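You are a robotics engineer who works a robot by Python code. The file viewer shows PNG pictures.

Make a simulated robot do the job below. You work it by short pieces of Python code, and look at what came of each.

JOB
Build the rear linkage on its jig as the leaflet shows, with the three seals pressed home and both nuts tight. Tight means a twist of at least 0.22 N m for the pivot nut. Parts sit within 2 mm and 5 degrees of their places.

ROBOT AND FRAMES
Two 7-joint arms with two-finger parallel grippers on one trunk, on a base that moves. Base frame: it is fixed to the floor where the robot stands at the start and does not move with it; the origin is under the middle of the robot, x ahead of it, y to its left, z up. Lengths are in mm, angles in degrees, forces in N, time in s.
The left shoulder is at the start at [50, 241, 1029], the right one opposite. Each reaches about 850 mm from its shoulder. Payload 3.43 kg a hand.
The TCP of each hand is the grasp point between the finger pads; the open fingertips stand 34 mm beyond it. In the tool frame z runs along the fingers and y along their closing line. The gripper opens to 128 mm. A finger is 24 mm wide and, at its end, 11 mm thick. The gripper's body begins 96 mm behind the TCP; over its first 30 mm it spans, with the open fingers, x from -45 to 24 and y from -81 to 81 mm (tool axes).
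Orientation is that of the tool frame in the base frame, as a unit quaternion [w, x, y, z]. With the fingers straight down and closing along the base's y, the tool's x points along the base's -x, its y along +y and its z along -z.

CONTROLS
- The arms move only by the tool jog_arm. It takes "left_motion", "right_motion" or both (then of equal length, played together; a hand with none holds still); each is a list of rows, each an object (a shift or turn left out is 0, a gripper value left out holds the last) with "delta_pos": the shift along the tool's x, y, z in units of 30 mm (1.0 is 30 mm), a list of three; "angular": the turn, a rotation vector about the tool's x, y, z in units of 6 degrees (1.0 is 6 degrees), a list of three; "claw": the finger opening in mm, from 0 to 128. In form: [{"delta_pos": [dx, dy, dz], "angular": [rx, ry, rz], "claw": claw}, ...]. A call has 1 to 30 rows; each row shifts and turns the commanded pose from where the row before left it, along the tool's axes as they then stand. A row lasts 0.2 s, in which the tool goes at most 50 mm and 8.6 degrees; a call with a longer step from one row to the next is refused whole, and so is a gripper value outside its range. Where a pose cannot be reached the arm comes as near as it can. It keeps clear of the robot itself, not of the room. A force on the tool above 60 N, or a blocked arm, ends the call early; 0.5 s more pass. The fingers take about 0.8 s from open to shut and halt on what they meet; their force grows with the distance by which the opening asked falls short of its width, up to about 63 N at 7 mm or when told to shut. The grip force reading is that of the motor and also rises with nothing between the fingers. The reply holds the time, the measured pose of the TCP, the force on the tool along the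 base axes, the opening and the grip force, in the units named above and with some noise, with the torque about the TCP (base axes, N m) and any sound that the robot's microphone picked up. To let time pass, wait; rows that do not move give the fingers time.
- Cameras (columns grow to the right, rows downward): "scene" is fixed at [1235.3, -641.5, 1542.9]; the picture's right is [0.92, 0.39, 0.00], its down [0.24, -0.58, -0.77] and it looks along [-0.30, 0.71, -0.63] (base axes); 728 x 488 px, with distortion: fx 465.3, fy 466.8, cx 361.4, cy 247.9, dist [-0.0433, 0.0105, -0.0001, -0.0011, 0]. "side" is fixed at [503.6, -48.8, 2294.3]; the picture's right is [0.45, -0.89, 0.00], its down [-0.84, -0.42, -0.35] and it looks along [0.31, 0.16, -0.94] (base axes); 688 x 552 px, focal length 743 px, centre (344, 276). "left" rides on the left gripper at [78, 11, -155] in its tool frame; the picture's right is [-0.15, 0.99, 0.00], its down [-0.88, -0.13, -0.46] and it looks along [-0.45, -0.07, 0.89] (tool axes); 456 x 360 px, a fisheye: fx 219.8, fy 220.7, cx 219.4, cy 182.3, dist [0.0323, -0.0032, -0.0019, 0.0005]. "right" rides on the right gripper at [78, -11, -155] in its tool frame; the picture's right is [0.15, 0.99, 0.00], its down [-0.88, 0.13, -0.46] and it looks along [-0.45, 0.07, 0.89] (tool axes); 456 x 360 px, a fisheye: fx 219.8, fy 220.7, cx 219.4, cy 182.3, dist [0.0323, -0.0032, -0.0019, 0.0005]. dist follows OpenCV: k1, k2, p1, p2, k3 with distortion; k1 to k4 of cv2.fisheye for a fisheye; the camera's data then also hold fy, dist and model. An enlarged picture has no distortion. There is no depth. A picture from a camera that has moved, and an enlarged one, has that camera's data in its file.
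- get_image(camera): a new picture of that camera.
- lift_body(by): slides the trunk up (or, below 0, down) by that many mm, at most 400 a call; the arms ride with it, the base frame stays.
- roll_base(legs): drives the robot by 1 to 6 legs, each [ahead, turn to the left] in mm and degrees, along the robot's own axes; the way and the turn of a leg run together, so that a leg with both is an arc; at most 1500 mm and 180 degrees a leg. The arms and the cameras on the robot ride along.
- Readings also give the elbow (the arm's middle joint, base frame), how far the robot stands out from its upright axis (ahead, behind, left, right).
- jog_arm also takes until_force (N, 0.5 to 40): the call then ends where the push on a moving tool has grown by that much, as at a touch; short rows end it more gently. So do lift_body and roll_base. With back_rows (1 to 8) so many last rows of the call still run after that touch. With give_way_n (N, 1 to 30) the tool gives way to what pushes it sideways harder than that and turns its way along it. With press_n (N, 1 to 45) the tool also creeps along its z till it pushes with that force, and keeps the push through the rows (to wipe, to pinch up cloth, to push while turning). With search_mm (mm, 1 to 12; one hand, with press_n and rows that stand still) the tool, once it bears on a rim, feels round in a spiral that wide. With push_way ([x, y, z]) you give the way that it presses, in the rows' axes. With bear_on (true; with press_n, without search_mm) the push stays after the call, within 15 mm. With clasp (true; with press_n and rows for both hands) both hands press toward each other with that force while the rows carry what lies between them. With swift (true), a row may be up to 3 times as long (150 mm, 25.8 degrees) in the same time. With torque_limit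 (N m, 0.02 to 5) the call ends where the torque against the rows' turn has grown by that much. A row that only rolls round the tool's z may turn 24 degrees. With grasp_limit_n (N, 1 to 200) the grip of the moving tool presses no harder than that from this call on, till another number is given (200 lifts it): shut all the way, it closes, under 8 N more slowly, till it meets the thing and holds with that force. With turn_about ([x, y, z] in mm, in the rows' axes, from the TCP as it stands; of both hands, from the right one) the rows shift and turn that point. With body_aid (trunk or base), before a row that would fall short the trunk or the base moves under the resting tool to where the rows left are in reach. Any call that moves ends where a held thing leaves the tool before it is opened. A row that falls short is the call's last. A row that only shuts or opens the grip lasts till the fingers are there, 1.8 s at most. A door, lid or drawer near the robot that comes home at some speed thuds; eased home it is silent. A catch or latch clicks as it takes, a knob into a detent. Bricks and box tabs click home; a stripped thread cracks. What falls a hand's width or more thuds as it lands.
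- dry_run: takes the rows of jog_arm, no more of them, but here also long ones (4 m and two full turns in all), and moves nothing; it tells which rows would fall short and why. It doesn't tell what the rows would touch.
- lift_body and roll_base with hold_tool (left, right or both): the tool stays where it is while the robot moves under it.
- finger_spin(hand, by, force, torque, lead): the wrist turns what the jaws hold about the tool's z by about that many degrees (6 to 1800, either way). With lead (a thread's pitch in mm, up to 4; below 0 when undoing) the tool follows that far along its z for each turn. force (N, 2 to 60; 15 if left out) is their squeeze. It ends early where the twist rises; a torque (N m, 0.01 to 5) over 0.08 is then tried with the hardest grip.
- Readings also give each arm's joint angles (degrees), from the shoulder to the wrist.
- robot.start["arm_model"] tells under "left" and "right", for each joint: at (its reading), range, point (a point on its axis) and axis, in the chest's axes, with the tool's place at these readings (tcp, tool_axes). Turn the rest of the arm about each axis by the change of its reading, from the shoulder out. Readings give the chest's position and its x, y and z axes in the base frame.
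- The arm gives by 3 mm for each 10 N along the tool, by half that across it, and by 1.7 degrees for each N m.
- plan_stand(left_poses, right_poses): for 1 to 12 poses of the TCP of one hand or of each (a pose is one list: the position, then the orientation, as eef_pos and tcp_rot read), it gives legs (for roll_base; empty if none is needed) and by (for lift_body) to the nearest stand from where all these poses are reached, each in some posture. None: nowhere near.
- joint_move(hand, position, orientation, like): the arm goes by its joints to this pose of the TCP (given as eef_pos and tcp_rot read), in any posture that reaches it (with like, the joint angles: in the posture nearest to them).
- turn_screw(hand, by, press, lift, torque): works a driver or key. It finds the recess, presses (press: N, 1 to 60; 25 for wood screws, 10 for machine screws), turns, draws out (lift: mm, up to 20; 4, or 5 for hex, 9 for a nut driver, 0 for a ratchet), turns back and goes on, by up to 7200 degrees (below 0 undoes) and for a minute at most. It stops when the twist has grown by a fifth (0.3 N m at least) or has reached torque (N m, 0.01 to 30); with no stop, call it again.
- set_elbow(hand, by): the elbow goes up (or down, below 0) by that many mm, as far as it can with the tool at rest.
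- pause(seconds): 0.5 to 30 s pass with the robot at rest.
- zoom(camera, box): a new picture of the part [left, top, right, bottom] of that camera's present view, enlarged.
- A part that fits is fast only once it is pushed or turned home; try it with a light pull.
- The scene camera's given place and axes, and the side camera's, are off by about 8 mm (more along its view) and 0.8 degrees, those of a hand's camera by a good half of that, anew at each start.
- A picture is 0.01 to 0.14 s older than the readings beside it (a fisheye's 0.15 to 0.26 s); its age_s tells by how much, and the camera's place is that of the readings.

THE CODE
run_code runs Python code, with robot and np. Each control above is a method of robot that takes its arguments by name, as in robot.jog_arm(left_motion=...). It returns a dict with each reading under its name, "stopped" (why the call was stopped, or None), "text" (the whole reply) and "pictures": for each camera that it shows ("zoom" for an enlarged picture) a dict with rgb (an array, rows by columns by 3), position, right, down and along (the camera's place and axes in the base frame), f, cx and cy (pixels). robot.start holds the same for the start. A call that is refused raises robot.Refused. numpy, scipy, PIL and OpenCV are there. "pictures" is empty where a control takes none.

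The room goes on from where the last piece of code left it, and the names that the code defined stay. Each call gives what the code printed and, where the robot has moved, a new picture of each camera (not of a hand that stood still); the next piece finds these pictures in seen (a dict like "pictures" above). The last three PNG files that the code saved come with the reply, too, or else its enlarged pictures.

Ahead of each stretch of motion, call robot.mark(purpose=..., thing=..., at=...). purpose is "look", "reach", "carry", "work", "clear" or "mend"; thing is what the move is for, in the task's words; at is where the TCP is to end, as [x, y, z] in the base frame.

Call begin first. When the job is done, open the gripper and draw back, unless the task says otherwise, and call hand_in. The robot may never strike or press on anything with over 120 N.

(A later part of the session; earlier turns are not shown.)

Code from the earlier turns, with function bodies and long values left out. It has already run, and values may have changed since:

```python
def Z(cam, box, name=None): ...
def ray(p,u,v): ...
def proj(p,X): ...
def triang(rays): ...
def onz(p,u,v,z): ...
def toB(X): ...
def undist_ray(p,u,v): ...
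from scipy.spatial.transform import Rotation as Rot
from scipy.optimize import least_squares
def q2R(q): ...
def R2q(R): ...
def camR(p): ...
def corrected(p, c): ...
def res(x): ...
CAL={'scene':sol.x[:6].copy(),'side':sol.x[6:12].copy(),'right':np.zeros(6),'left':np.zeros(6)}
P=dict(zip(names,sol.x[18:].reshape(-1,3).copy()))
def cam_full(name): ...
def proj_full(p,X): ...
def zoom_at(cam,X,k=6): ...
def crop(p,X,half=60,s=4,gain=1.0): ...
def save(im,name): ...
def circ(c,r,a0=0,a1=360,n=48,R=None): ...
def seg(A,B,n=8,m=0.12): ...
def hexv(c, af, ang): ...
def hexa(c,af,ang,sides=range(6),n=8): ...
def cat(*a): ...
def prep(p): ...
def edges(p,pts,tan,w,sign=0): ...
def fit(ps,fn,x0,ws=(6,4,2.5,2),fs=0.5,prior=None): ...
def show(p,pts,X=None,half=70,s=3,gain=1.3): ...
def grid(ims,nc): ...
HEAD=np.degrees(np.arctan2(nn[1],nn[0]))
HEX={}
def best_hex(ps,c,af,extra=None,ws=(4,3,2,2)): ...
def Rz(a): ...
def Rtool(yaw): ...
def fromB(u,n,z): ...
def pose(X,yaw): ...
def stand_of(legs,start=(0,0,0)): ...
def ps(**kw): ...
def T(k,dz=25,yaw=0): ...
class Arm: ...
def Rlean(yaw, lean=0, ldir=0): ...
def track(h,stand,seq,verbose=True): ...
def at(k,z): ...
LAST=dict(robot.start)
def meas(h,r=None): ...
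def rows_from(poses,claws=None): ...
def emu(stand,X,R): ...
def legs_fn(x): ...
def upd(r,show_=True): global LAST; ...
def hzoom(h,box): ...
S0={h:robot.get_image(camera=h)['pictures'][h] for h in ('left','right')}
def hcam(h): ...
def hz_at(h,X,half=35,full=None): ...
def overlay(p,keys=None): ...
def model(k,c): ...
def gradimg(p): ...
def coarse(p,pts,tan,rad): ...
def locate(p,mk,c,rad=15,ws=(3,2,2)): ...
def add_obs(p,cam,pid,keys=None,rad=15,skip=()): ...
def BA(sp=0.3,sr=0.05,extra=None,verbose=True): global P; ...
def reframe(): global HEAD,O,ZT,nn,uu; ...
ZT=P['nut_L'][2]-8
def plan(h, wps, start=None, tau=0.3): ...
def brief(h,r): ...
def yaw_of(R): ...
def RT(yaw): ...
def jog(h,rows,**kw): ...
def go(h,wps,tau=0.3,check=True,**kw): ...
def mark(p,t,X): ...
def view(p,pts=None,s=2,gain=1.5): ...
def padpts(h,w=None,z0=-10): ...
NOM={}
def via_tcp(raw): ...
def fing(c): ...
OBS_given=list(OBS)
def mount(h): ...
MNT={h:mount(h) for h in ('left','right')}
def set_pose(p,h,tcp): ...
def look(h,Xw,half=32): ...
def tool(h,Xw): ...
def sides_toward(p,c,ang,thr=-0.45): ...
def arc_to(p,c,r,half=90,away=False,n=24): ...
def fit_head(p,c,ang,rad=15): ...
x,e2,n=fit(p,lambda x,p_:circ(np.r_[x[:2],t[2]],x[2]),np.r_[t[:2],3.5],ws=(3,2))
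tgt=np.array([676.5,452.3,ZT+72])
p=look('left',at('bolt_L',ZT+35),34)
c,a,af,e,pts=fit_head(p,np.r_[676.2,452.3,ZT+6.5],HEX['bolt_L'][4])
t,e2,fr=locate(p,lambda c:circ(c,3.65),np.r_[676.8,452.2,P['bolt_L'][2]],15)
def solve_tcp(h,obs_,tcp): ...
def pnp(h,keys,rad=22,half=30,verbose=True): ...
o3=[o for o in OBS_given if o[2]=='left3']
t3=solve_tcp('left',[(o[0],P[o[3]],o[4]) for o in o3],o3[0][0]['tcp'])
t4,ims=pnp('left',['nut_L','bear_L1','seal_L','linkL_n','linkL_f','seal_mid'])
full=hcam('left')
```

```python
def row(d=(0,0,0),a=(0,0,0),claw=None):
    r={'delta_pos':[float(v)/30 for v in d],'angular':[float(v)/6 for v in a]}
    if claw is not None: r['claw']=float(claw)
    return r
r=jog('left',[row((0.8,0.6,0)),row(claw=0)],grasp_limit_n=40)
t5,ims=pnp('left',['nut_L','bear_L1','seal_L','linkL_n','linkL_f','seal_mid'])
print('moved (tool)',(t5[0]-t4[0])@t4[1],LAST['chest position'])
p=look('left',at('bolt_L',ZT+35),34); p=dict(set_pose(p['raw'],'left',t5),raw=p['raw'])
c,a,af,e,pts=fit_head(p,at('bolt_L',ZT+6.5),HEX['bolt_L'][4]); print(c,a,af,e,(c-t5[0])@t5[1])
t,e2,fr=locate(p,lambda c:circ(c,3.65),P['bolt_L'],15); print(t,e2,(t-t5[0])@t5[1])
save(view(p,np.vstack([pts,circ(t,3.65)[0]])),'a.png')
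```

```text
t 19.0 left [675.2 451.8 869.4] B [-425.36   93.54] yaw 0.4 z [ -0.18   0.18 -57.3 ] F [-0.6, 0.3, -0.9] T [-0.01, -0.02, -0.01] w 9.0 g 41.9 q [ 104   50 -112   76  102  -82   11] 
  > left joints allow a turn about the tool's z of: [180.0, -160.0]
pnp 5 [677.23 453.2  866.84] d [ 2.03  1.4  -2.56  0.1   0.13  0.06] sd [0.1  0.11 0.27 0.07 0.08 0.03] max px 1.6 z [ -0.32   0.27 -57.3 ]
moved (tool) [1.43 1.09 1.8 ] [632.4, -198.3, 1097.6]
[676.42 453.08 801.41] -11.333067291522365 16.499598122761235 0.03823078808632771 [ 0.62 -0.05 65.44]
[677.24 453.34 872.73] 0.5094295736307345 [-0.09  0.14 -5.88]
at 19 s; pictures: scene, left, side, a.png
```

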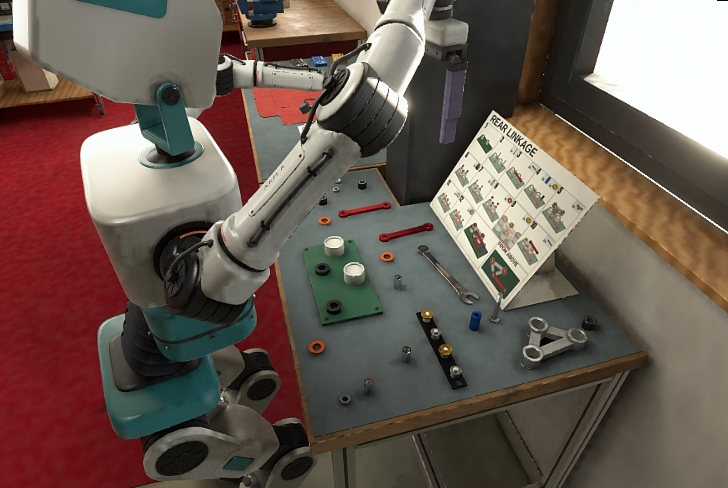

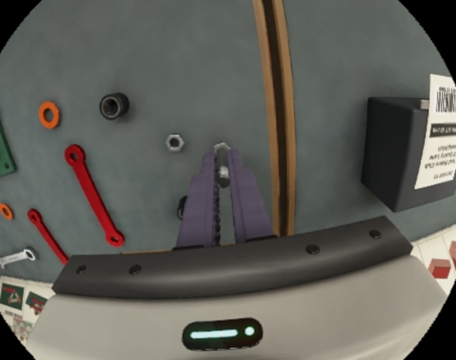

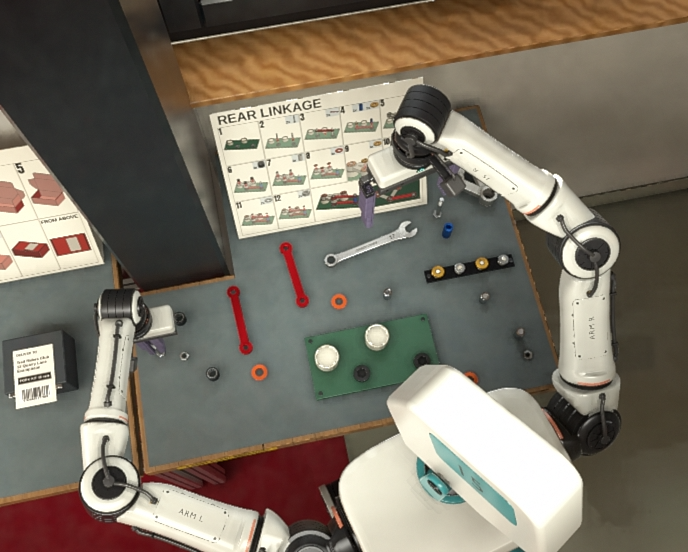

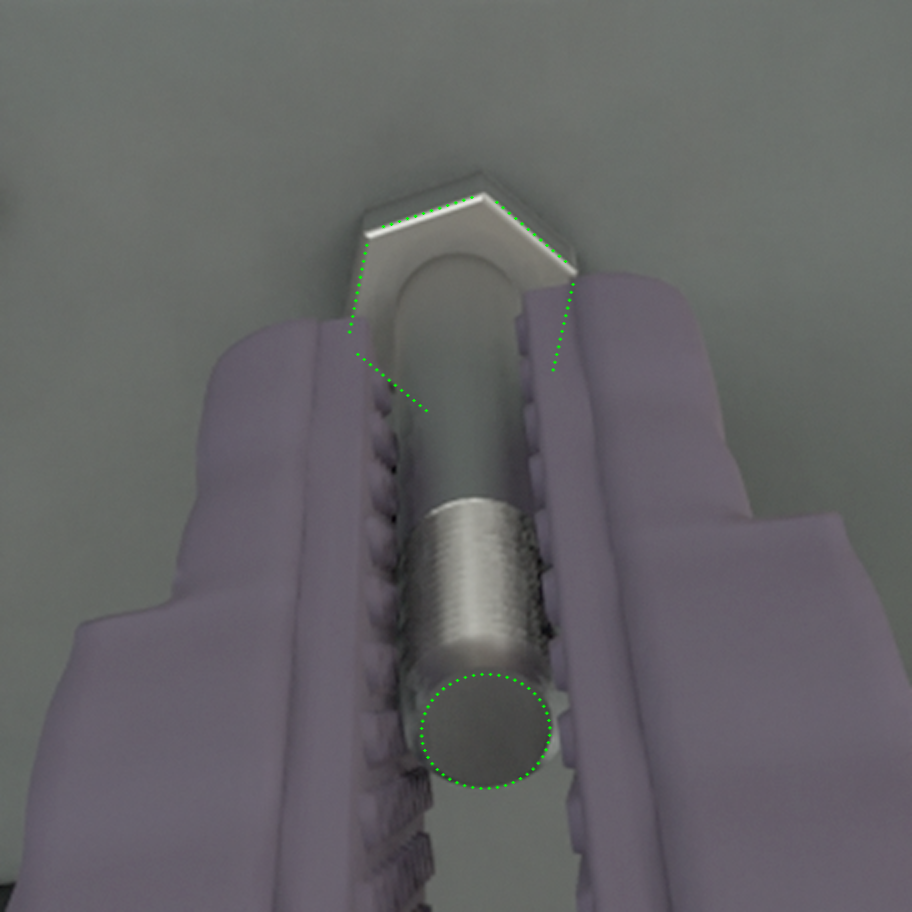

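```python
X,R=meas('left'); ZT=P['nut_L'][2]-8
print(ZT,P['sockP'],P['cupA'][2])
mark('carry','left bolt',at('sockP',884))
r=go('left',[dict(X=X+[0,0,70],v=140),dict(X=at('sockP',945),R=RT(-40.1),v=220),dict(X=at('sockP',897),v=110)])
p=look('left',P['sockP']+[0,0,8],34)
save(view(p,model('sockP',P['sockP'])[0]),'a.png')
```

```text
794.9152532477591 [821.37  62.46 816.  ] 834.4435543406626
t 22.9 left [819.8  60.2 895.3] B [-28.83 -36.95] yaw -40.7 z [ -0.11   0.   -57.3 ] F [0.2, 0.3, -0.1] T [-0.03, 0.01, 0.01] w 9.0 g 42.0 q [ 112   15 -103  116  106  -75   43] 
  > left joints allow a turn about the tool's z of: [210.0, -170.0]
at 23 s; pictures: scene, left, side, a.png
```

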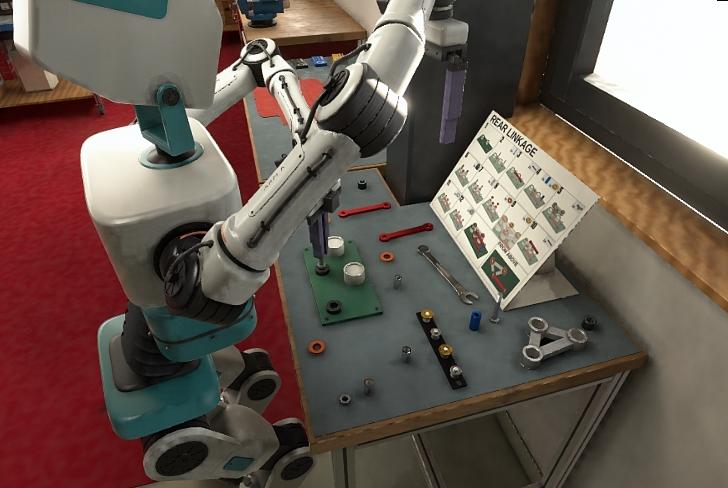

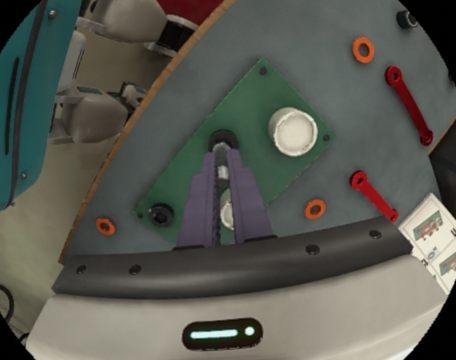

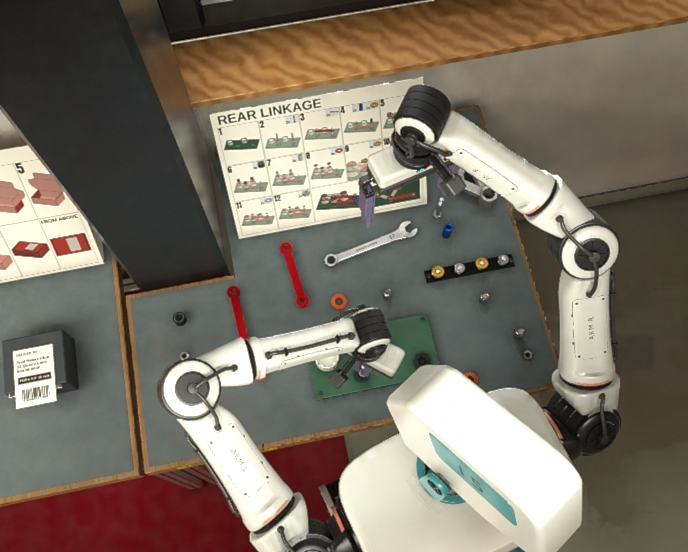

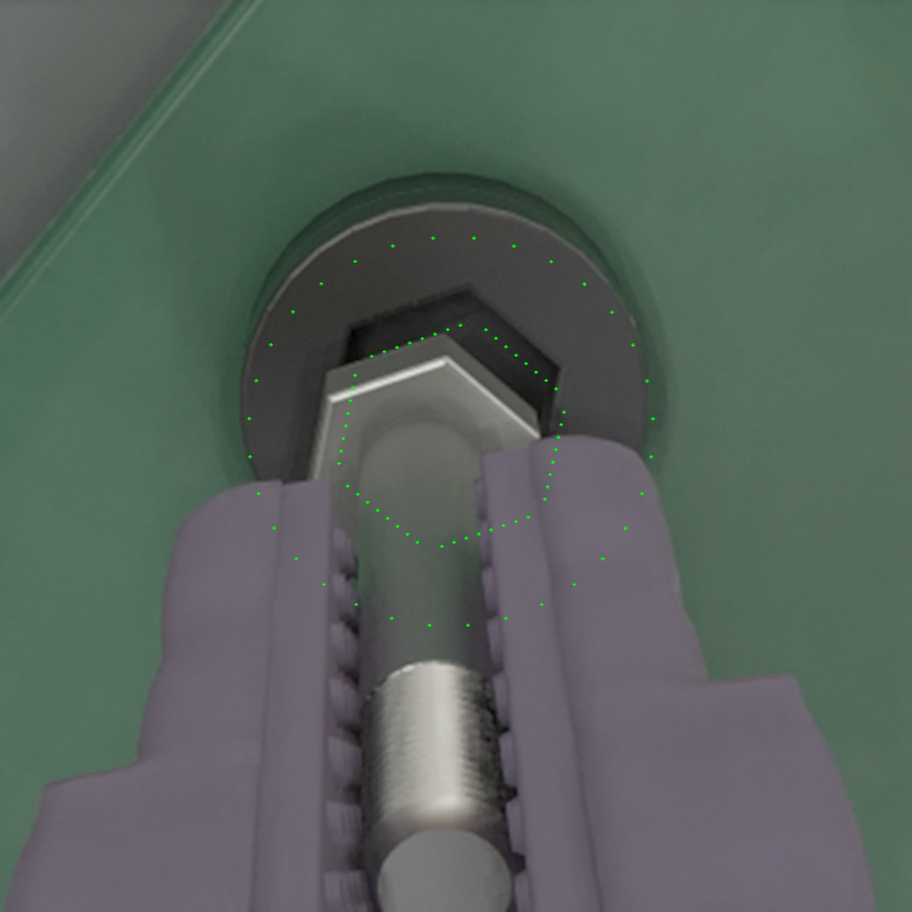

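```python
h='left'
t,ims=pnp(h,['seal_R','seal_L','seal_mid','sockQ','cupA'])
p=look(h,P['sockP']+[0,0,8],34); raw=p['raw']; p=dict(set_pose(raw,h,t),raw=raw)
mk=lambda c:cat(arc_to(p,c,17.0,95,n=40),hexa(c,17.76,HEAD+30,sides_toward(p,c,HEAD+30,0.4)))
cs,e,fr=locate(p,mk,P['sockP'],12); print('socket',cs,cs-P['sockP'],e,fr)
ps_=zoom_at('scene',P['sockP']+[0,0,15])
cs2,e,fr=locate(ps_,lambda c:cat(arc_to(ps_,c,17.0,110,n=40)),P['sockP'],4); print('socket scene',cs2-P['sockP'],e,fr)
c0=t[0]+t[1]@[1.2,0,66.7]; ang=HEAD+30
def fn(x,q): return hexa(x[:3],16.6,x[3],sides_toward(q,c0,ang,-0.1),n=12)
c1,e,fr=locate(p,lambda c:fn(np.r_[c,ang],p),c0,12); c2,e2,fr=locate(ps_,lambda c:fn(np.r_[c,ang],ps_),c0,8)
c3,er=triang([ray(p,*proj(p,c1)),ray(ps_,*proj(ps_,c2))]); print(c1,c2,c3,er)
x,e,n=fit([p,ps_],fn,np.r_[c3,ang],ws=(3,2,2)); print(x,ang,e,'in tool',(x[:3]-t[0])@t[1],'to socket (tool)',(cs-x[:3])@t[1])
save(grid([view(p,np.vstack([mk(cs)[0],fn(x,p)[0]]),2),show(ps_,np.vstack([fn(x,ps_)[0],circ(cs2,17)[0]]),P['sockP']+[0,0,10],75,6,1.6)],2),'a.png')
```

```text
pnp 5 [822.86  59.85 895.09] d [ 3.06 -0.35 -0.21  0.34  0.02  0.1 ] sd [0.1  0.09 0.08 0.03 0.05 0.02] max px 0.4 z [ -0.13   0.34 -57.3 ]
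socket [821.55  62.63 816.  ] [0.19 0.17 0.  ] 0.24999761142612303 1.0
socket scene [-0.05  0.15  0.  ] 0.2528376458761699 1.0
[822.52  60.26 828.4 ] [821.67  60.17 828.4 ] [822.11  60.06 828.8 ] [np.float64(0.3375935037470861), np.float64(0.3375935037470891)]
[822.07  60.03 828.79  67.92] 68.48140862695735 0.2489505636307401 in tool [ 0.63 -0.23 66.31] to socket (tool) [ 0.58  2.51 12.8 ]
at 23 s; pictures: a.png
```

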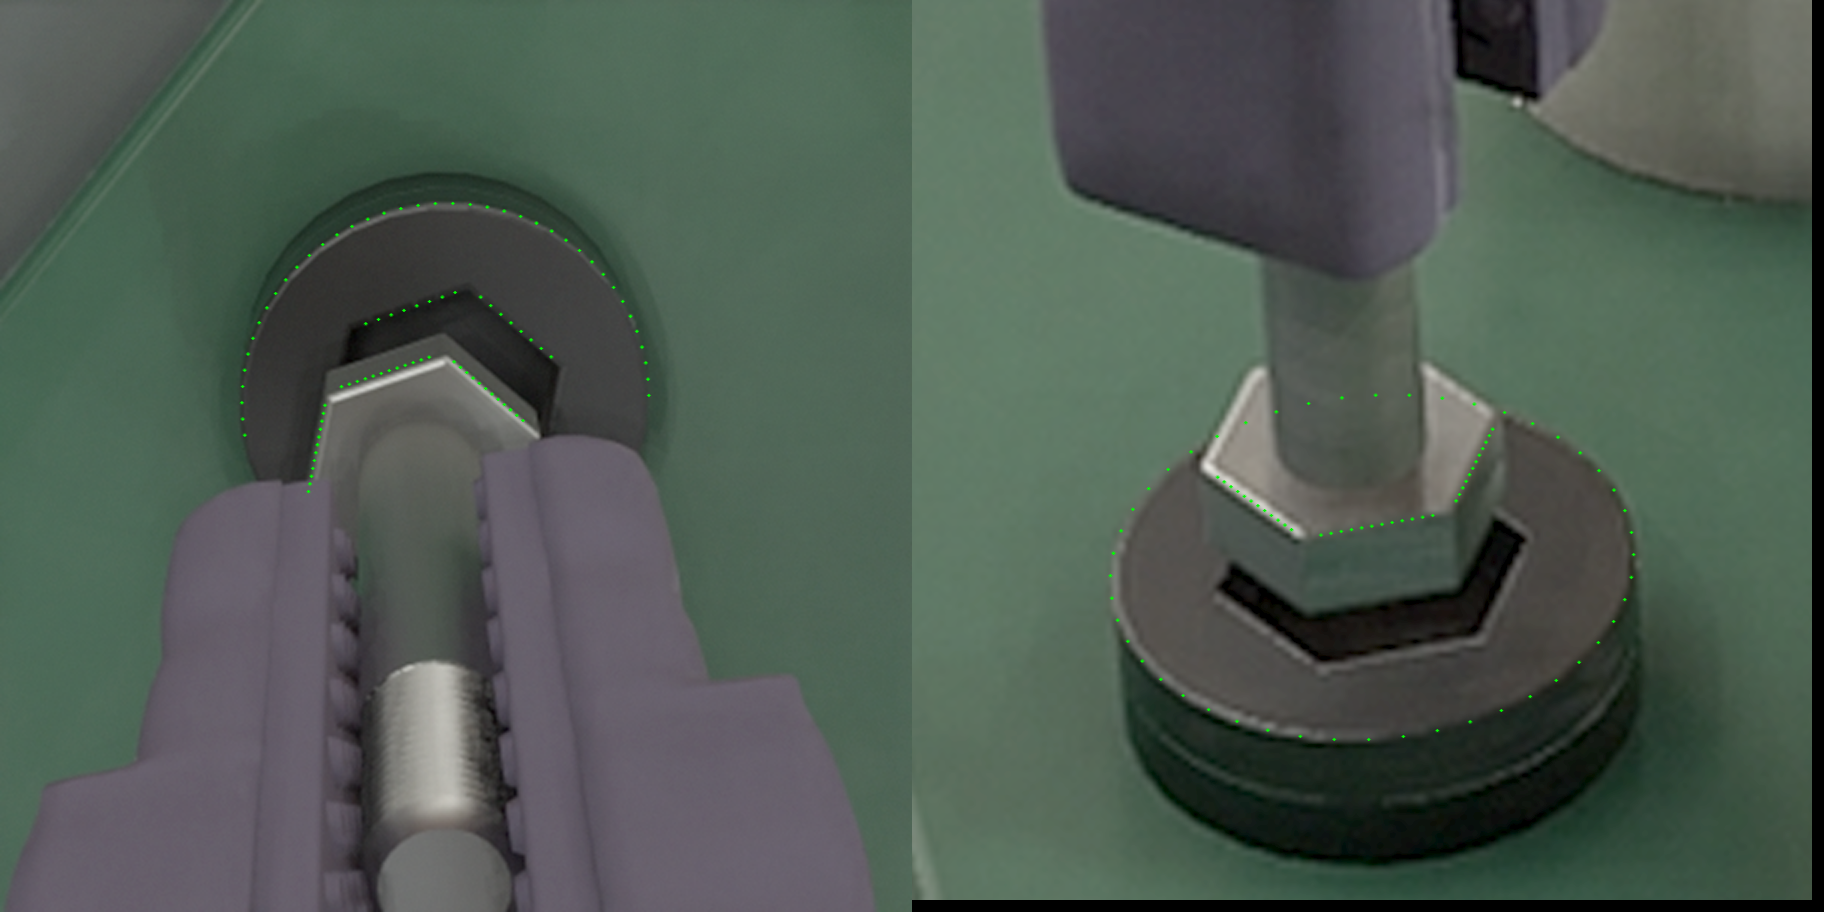

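```python
z0=meas('left')[0][2]
r=jog('left',[row((0.55,2.4,2),(0,0,-0.5)),row((0,0,2))]+[row((0,0,2))]*6,until_force=5)
print(z0-meas('left')[0][2])
ps_=zoom_at('scene',P['sockP']+[0,0,15]); p=look(h,P['sockP']+[0,0,8],34)
save(grid([view(p,None,1.5),crop(ps_,P['sockP']+[0,0,10],85,4,1.6)[0]],2),'a.png')
```

```text
t 25.1 left [820.2  62.6 884.3] B [-30.46 -35.14] yaw -39.9 z [  0.    0.  -57.3] F [0.3, -1.3, 0.3] T [-0.06, -0.01, 0.02] w 9.0 g 42.2 q [ 110   15 -104  116  104  -74   43] STOP stopped in row 8 (left hand): the force on the tool changed by as much as was asked; the commanded pose now lies on the row's line, as far along as the tool got
  > left joints allow a turn about the tool's z of: [210.0, -170.0]
  > stopped in row 8 (left hand): the force on the tool changed by as much as was asked; the commanded pose now lies on the row's line, as far along as the tool got
11.0
at 25 s; pictures: scene, left, side, a.png
```

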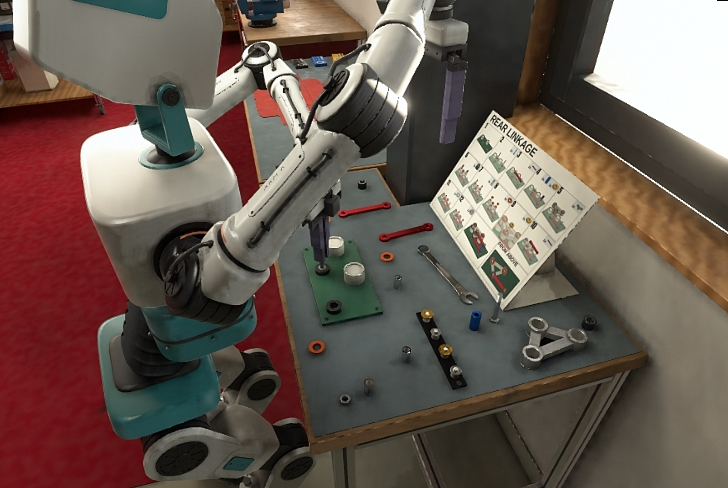

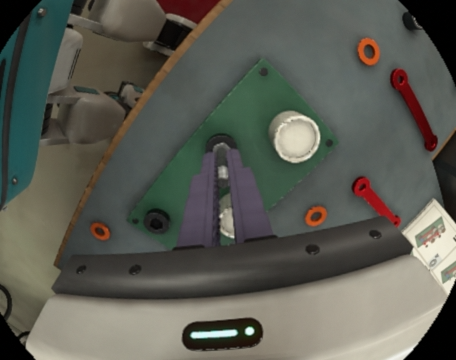

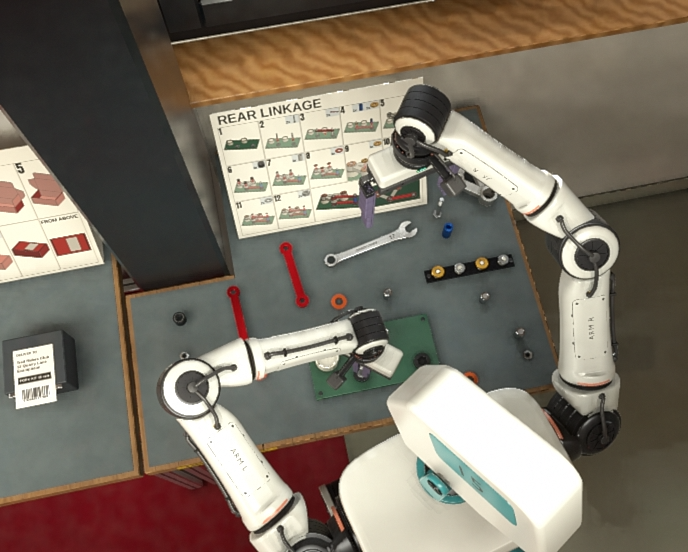

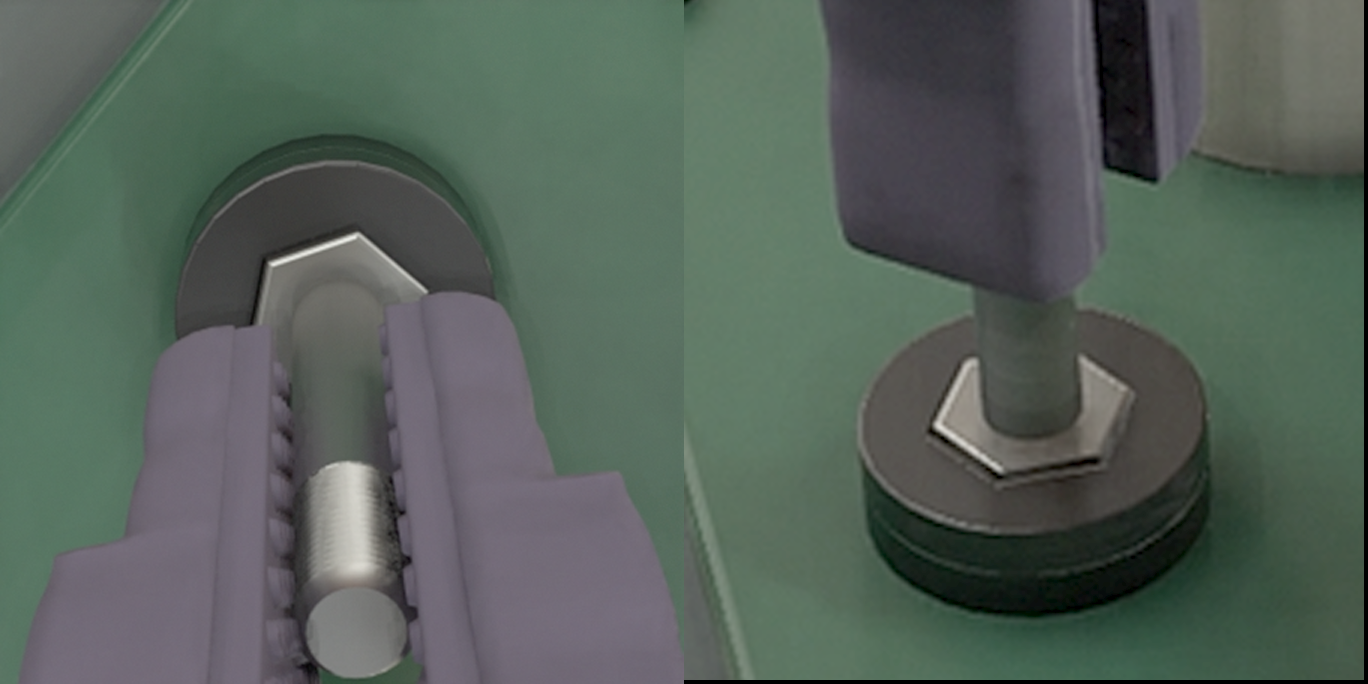

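```python
X,R=meas('left')
lm=(P['linkL_n']+P['linkL_f'])/2; d=P['linkL_f']-P['linkL_n']; yl=np.degrees(np.arctan2(d[1],d[0]))-HEAD; print(yl,np.linalg.norm(d))
mark('clear','left bolt',np.r_[lm[:2],ZT+62])
jog('left',[row(claw=24)])
r=go('left',[dict(X=X+[0,0,65],v=130),dict(X=np.r_[lm[:2],935],R=RT(yl),claw=40,v=220),dict(X=np.r_[lm[:2],ZT+62],v=150)])
ps_=zoom_at('scene',P['sockP']+[0,0,35]); pt=zoom_at('side',P['sockP']+[0,0,35])
save(grid([crop(ps_,P['sockP']+[0,0,35],140,3,1.4)[0],crop(pt,P['sockP']+[0,0,35],140,3,1.4)[0]],2),'a.png')
```

```text
3.193945728574633 125.70081737663656
t 26.3 left [820.2  62.6 884.3] B [-30.46 -35.14] yaw -39.9 z [  0.    0.  -57.3] F [-0.1, -0.4, -0.5] T [0.03, 0.03, -0.01] w 23.6 g 0.0 q [ 110   15 -104  116  104  -74   43] 
  > left joints allow a turn about the tool's z of: [210.0, -170.0]
t 29.6 left [808.4 345.5 854.9] B [-259.26  131.66] yaw 3.1 z [  0.11   0.04 -57.3 ] F [0.0, 0.3, 0.7] T [0.0, 0.01, -0.02] w 40.0 g 0.1 q [ 103   32 -111   81  103  -78   35] 
  > left joints allow a turn about the tool's z of: [200.0, -150.0]
at 30 s; pictures: scene, left, side, a.png
```

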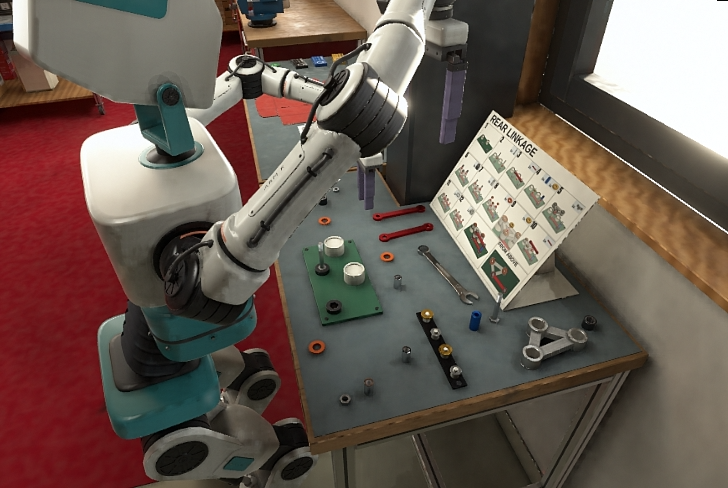

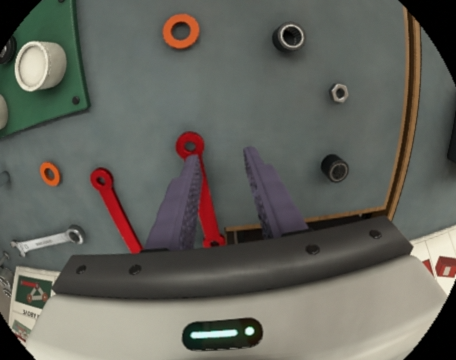

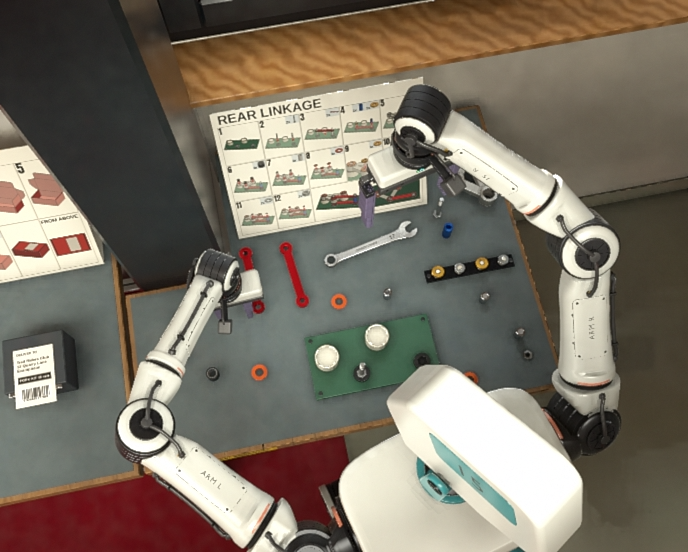

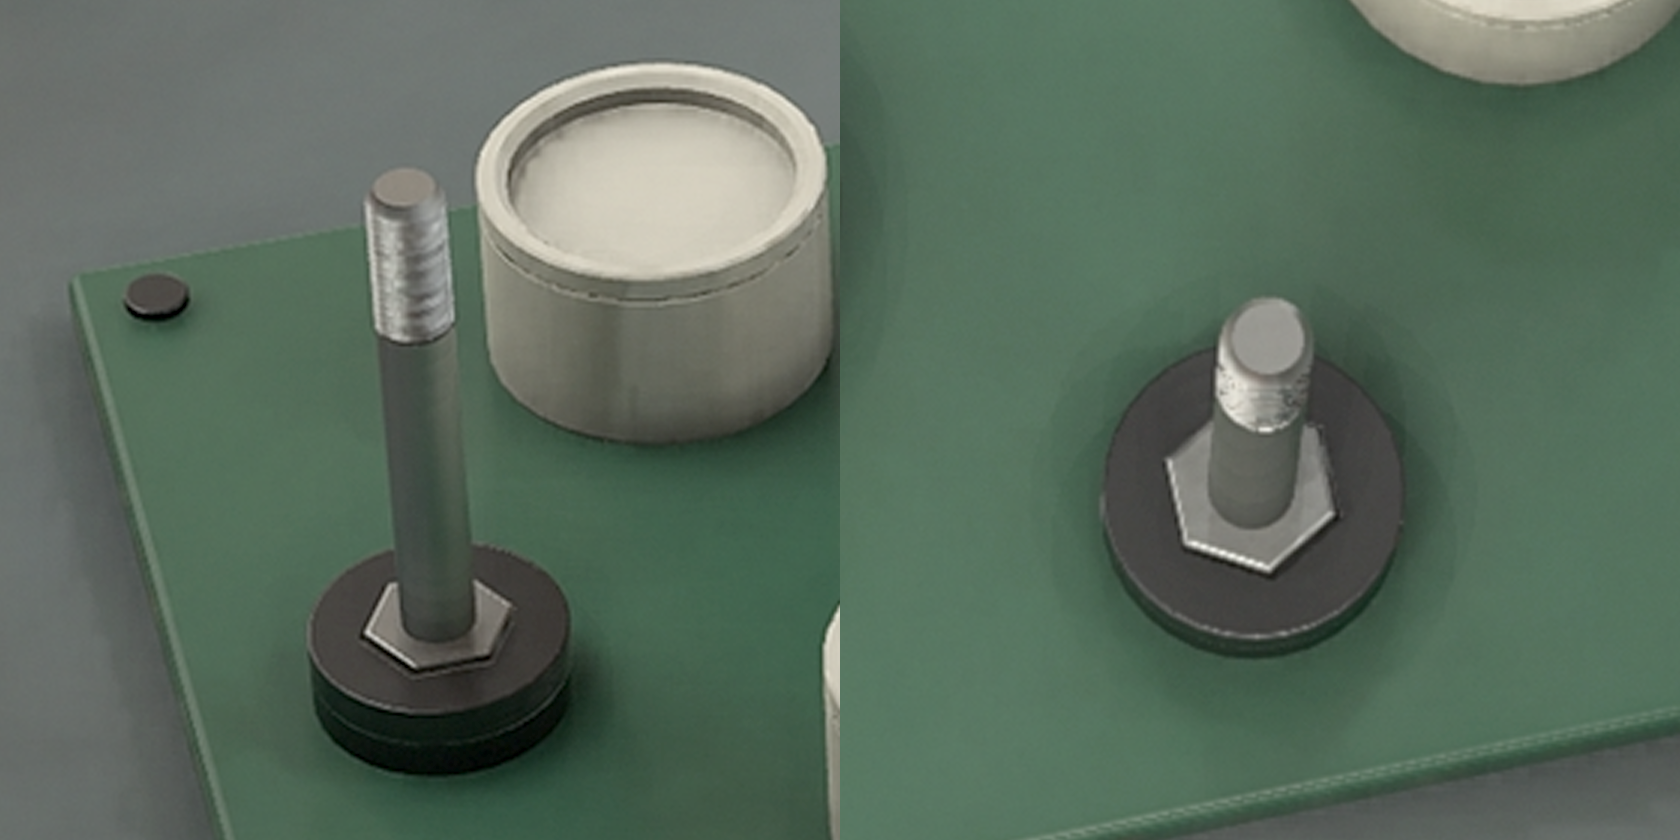

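```python
Cc=corrected(hcam('scene'),CAL['scene']);Sc=corrected(hcam('side'),CAL['side'])
zl=P['linkL_n'][2]
def onz_full(p,u,v,z):
    o,d=undist_ray(p,u,v); return o+d*(z-o[2])/d[2]
ims=[]
for k,uv in [('linkL_n',(377,216)),('linkL_f',(420,208))]:
    c=onz_full(Cc,*uv,zl); p=zoom_at('scene',c); c,e,fr=locate(p,lambda c:model(k,c),c,18); print(k,toB(P[k]),'->',toB(c),e,fr); P[k]=c
    ims.append(show(p,model(k,c)[0],c,75,3))
print(np.linalg.norm(P['linkL_f']-P['linkL_n']))
def check(keys,cam='side',rad=6):
    for k in keys:
        p=zoom_at(cam,P[k]); mk=(lambda c:circ(c,3.6)) if k.startswith('bolt') else (lambda c:model(k,c))
        c,e,fr=locate(p,mk,P[k],rad); print(k,(c-P[k])[:2],round(e,2),round(fr,2),end=' | ')
    print()
check(['linkR_n','linkR_f','seal_L','seal_mid','bear_L1','spacer','bolt_R','gold1','gold2','sleeve_mid','sleeve_R1','nut_R','cupA','cupB'])
check(['rk1','rk2','rk3','bear_R','seal_R','sockQ'],'scene')
save(grid(ims,2),'a.png'); Z('side',[170,200,330,330],'b.png');
```

```text
linkL_n [-252.36   69.86  802.37] -> [-212.18  157.11  802.37] 0.263440088186779 0.925
linkL_f [-259.36  195.37  802.35] -> [-218.49  283.01  802.37] 0.48073334816641156 0.95
126.05506456401706
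linkR_n [-0.08 -0.09] 0.24 0.93 | linkR_f [-0.01  0.01] 0.23 0.91 | seal_L [-0.02 -0.04] 0.23 1.0 | seal_mid [-0.02 -0.04] 0.25 1.0 | bear_L1 [0.04 0.05] 0.24 1.0 | spacer [-0.05 -0.06] 0.26 1.0 | bolt_R [0.49 0.  ] 0.52 1.0 | gold1 [0.03 0.02] 0.27 1.0 | gold2 [0.03 0.06] 0.26 1.0 | sleeve_mid [-0.57 -0.04] 0.56 0.9 | sleeve_R1 [ 0.84 -0.86] 0.26 0.95 | nut_R [ 0.1  -0.16] 0.5 1.0 | cupA [-0.01  0.02] 0.24 1.0 | cupB [-0.01 -0.02] 0.26 1.0 | 
rk1 [ 0.01 -0.02] 0.25 0.99 | rk2 [-0.02 -0.04] 0.22 1.0 | rk3 [0.03 0.06] 0.24 0.99 | bear_R [ 0.72 -1.13] 0.66 0.9 | seal_R [-0.08  0.03] 0.26 1.0 | sockQ [-0.04  0.01] 0.24 1.0 |
at 30 s; pictures: a.png, b.png
```

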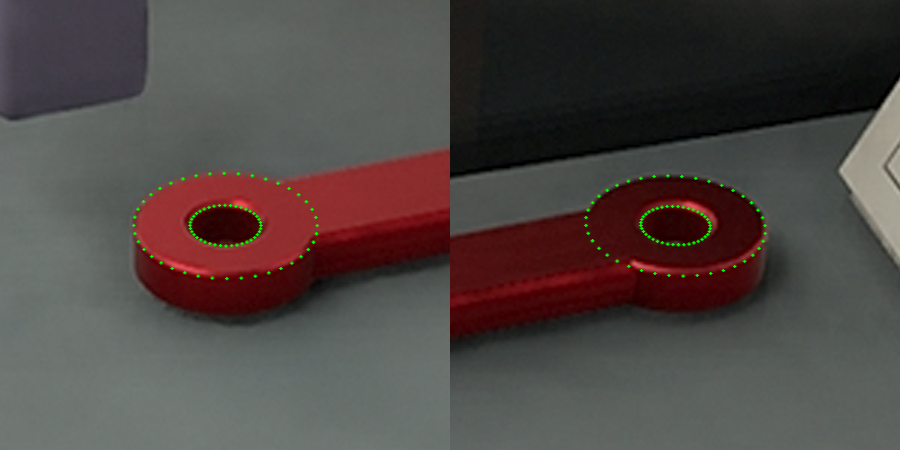

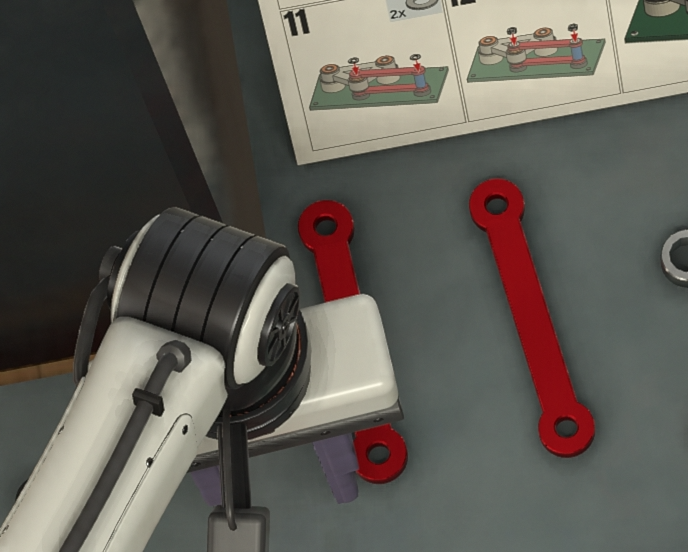

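```python
pa=corrected(Z('scene',[340,110,490,240]),CAL['scene']); pb=corrected(Z('side',[110,170,290,314]),CAL['side'])
def vline(u,n): return np.array([fromB(u,n,z) for z in np.arange(800,1150,6)])
pts=np.vstack([vline(-265,245),seg(fromB(-480,245,800),fromB(-265,245,800),40,0)[0],seg(fromB(-265,245,800),fromB(-265,450,800),40,0)[0]])
save(grid([view(pa,pts,1.2,2.2),view(pb,pts,1.2,2.2)],2),'a.png')
pc=look('left',fromB(-265,235,800),50); save(view(pc,pts,1.5,2.2),'b.png')
```

```text
at 30 s; pictures: a.png, b.png
```

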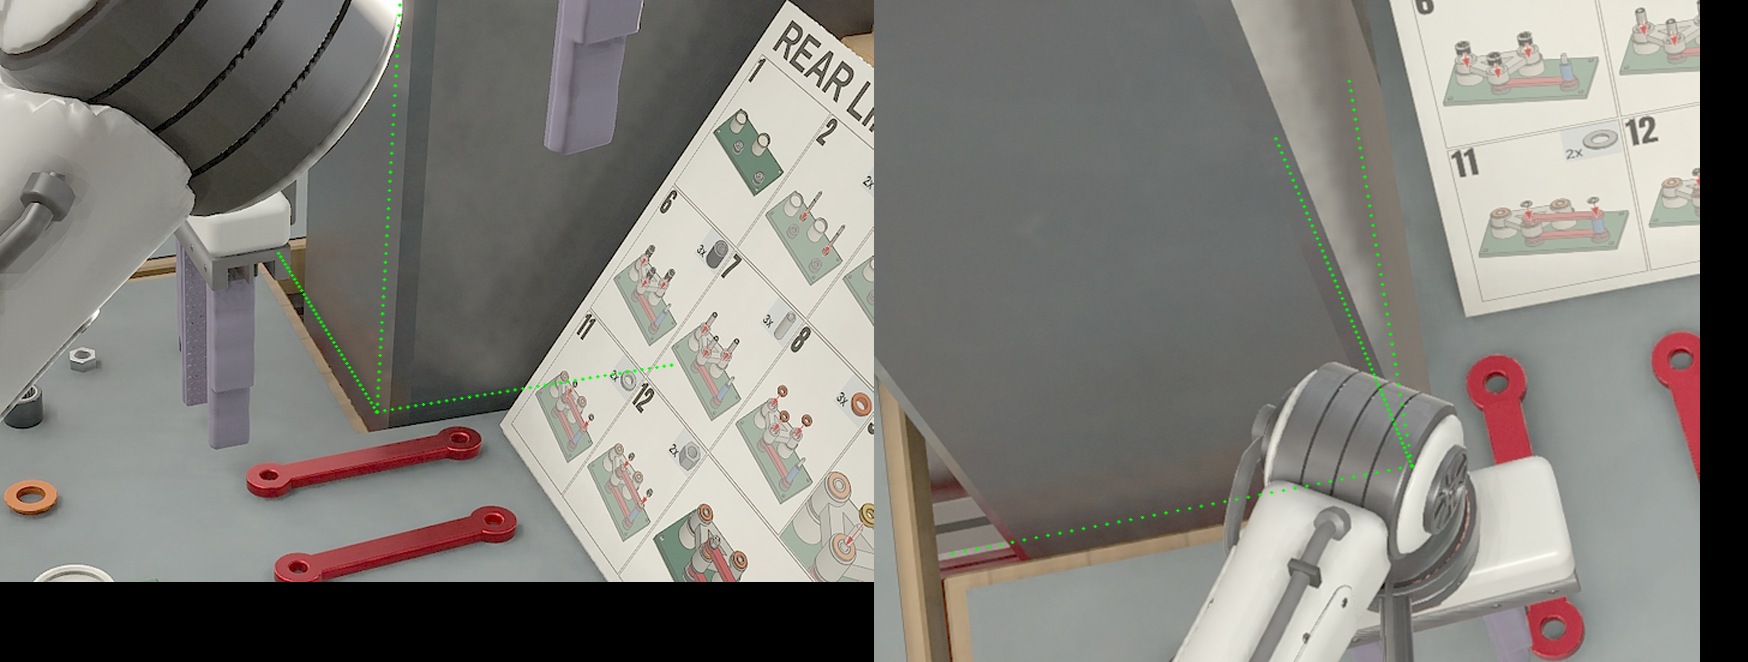

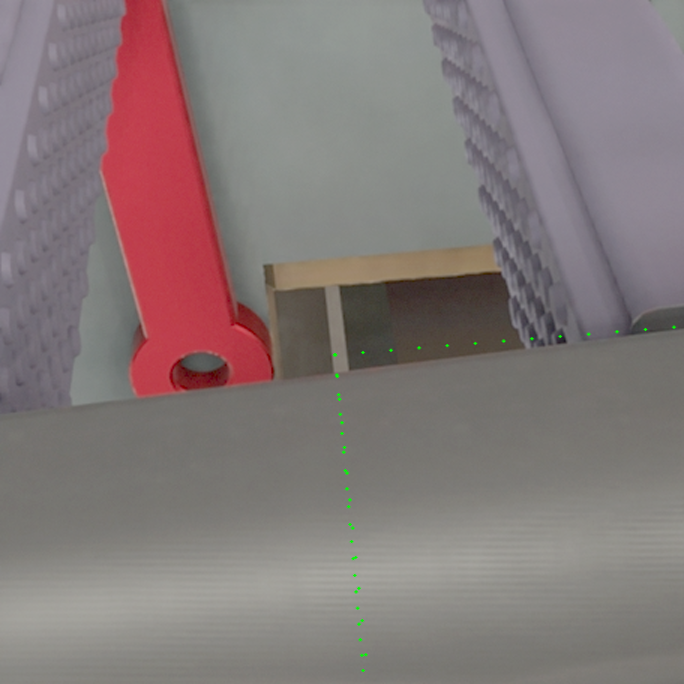

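```python
h='right'
mark('reach','right bolt',at('bolt_R',ZT+72))
r=go(h,[dict(X=at('bolt_R',ZT+185),R=RT(0),claw=32,v=220),dict(X=at('bolt_R',ZT+125),v=150)])
p=look(h,P['bolt_R']-[0,0,20],36); pR1=p
c,a,af,e,pts=fit_head(p,at('bolt_R',ZT+6.5),HEX['bolt_R'][4],25); print(c,a,af,e,tool(h,c))
t,e2,fr=locate(p,lambda c:circ(c,3.65),np.r_[c[:2],P['bolt_R'][2]],12); print(t,e2,tool(h,t))
save(view(p,np.vstack([pts,circ(t,3.65)[0],padpts(h)])),'a.png')
```

```text
t 32.9 right [1220.1   72.1  921.4] B [210.94 283.82] yaw -0.2 z [  0.04  -0.11 -57.3 ] F [-0.2, -0.6, 0.5] T [0.01, 0.02, -0.01] w 32.1 g 0.0 q [ 111   36 -118   67  -68   84 -141] 
  > right joints allow a turn about the tool's z of: [320.0, -30.0]
[1217.01   74.22  801.42] -23.237703115457126 17.379815649981357 0.15996715625512548 [  1.04   3.81 119.98]
[1217.61   74.12  872.67] 0.4970507343078832 [ 0.67  3.22 48.73]
at 33 s; pictures: scene, right, side, a.png
```

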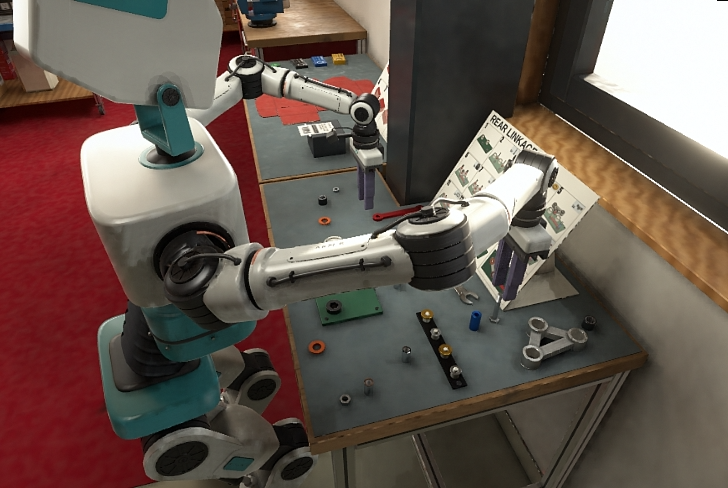

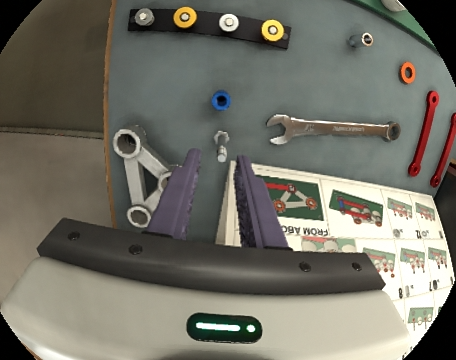

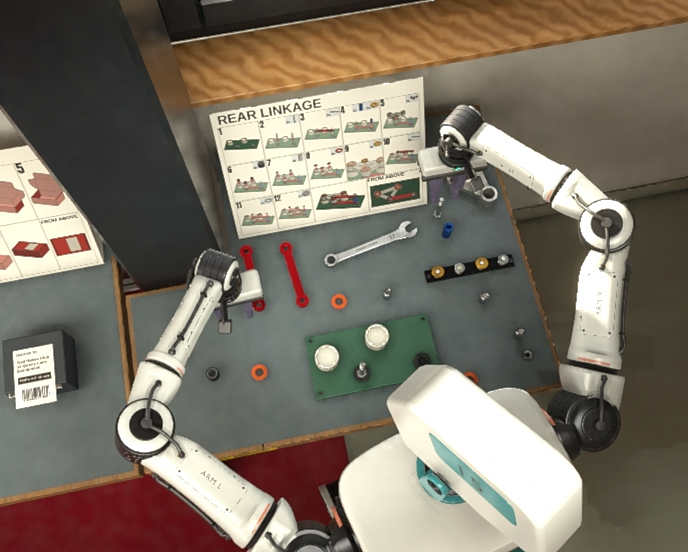

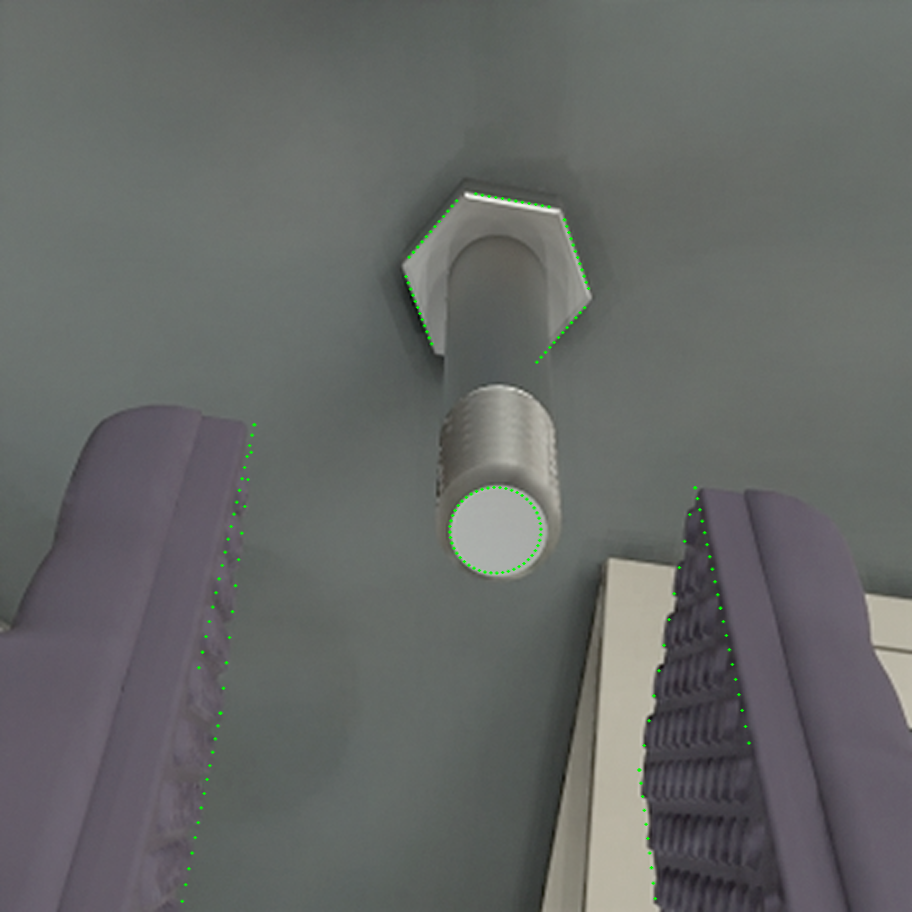

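```python
r=go(h,[dict(X=np.r_[1217.3,74.15,ZT+72],R=RT(0),claw=22,v=100)],tau=0.2)
p=look(h,at('bolt_R',ZT+35),34)
c,a,af,e,pts=fit_head(p,np.r_[1217.0,74.2,ZT+6.5],HEX['bolt_R'][4],18); print(c,a,af,e,tool(h,c))
t,e2,fr=locate(p,lambda c:circ(c,3.65),np.r_[c[:2],P['bolt_R'][2]],12); print(t,e2,tool(h,t))
off=tool(h,c)
tt,ims=pnp(h,['gold1','gold2','wash1','wash2','spacer','seal_mid','rk3'])
if abs(off[1])<2.5 and abs(off[0])<3:
    r=jog(h,([row((0,off[1],0))] if abs(off[1])>0.4 else [])+[row(claw=0)],grasp_limit_n=40)
    p=look(h,at('bolt_R',ZT+35),34)
    c,a,af,e,pts=fit_head(p,c,a,12); print(c,a,af,e,tool(h,c))
    t,e2,fr=locate(p,lambda c:circ(c,3.65),np.r_[c[:2],P['bolt_R'][2]],12); print(t,e2,tool(h,t))
save(view(p,np.vstack([pts,circ(t,3.65)[0]]),1.5),'a.png')
```

```text
t 34.1 right [1218.    75.9  866.5] B [206.66 284.54] yaw 0.3 z [ -0.11   0.32 -57.3 ] F [-1.3, 0.5, 1.4] T [0.0, -0.01, -0.03] w 21.8 g 0.0 q [ 106   36 -120   68  -70   77 -140] 
  > right joints allow a turn about the tool's z of: [320.0, -30.0]
[1216.28   74.91  801.42] -23.28759757739647 17.08564805513583 0.10343574690668458 [ 2.09 -0.06 65.08]
[1216.38   74.54  872.67] 0.6061326272251699 [ 2.1  -0.01 -6.17]
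pnp 4 [1221.43   74.8   867.91] d [ 3.43 -1.1   1.41 -0.38 -0.36  0.07] sd [0.2  0.12 0.17 0.1  0.09 0.04] max px 4.4 z [  0.24  -0.05 -57.3 ]
t 35.4 right [1218.1   75.8  866.4] B [206.8  284.55] yaw 0.2 z [ -0.01   0.36 -57.3 ] F [0.2, -0.7, 0.1] T [0.03, -0.01, 0.03] w 8.8 g 43.6 q [ 106   36 -120   68  -70   77 -140] 
  > right joints allow a turn about the tool's z of: [320.0, -30.0]
[1217.21   75.49  801.42] -23.16687171304974 17.34885948148083 0.12559738183471275 [ 1.14 -0.02 64.98]
[1217.9    75.65  872.67] 0.34989114458090986 [ 0.22  0.04 -6.27]
at 35 s; pictures: scene, right, side, a.png
```

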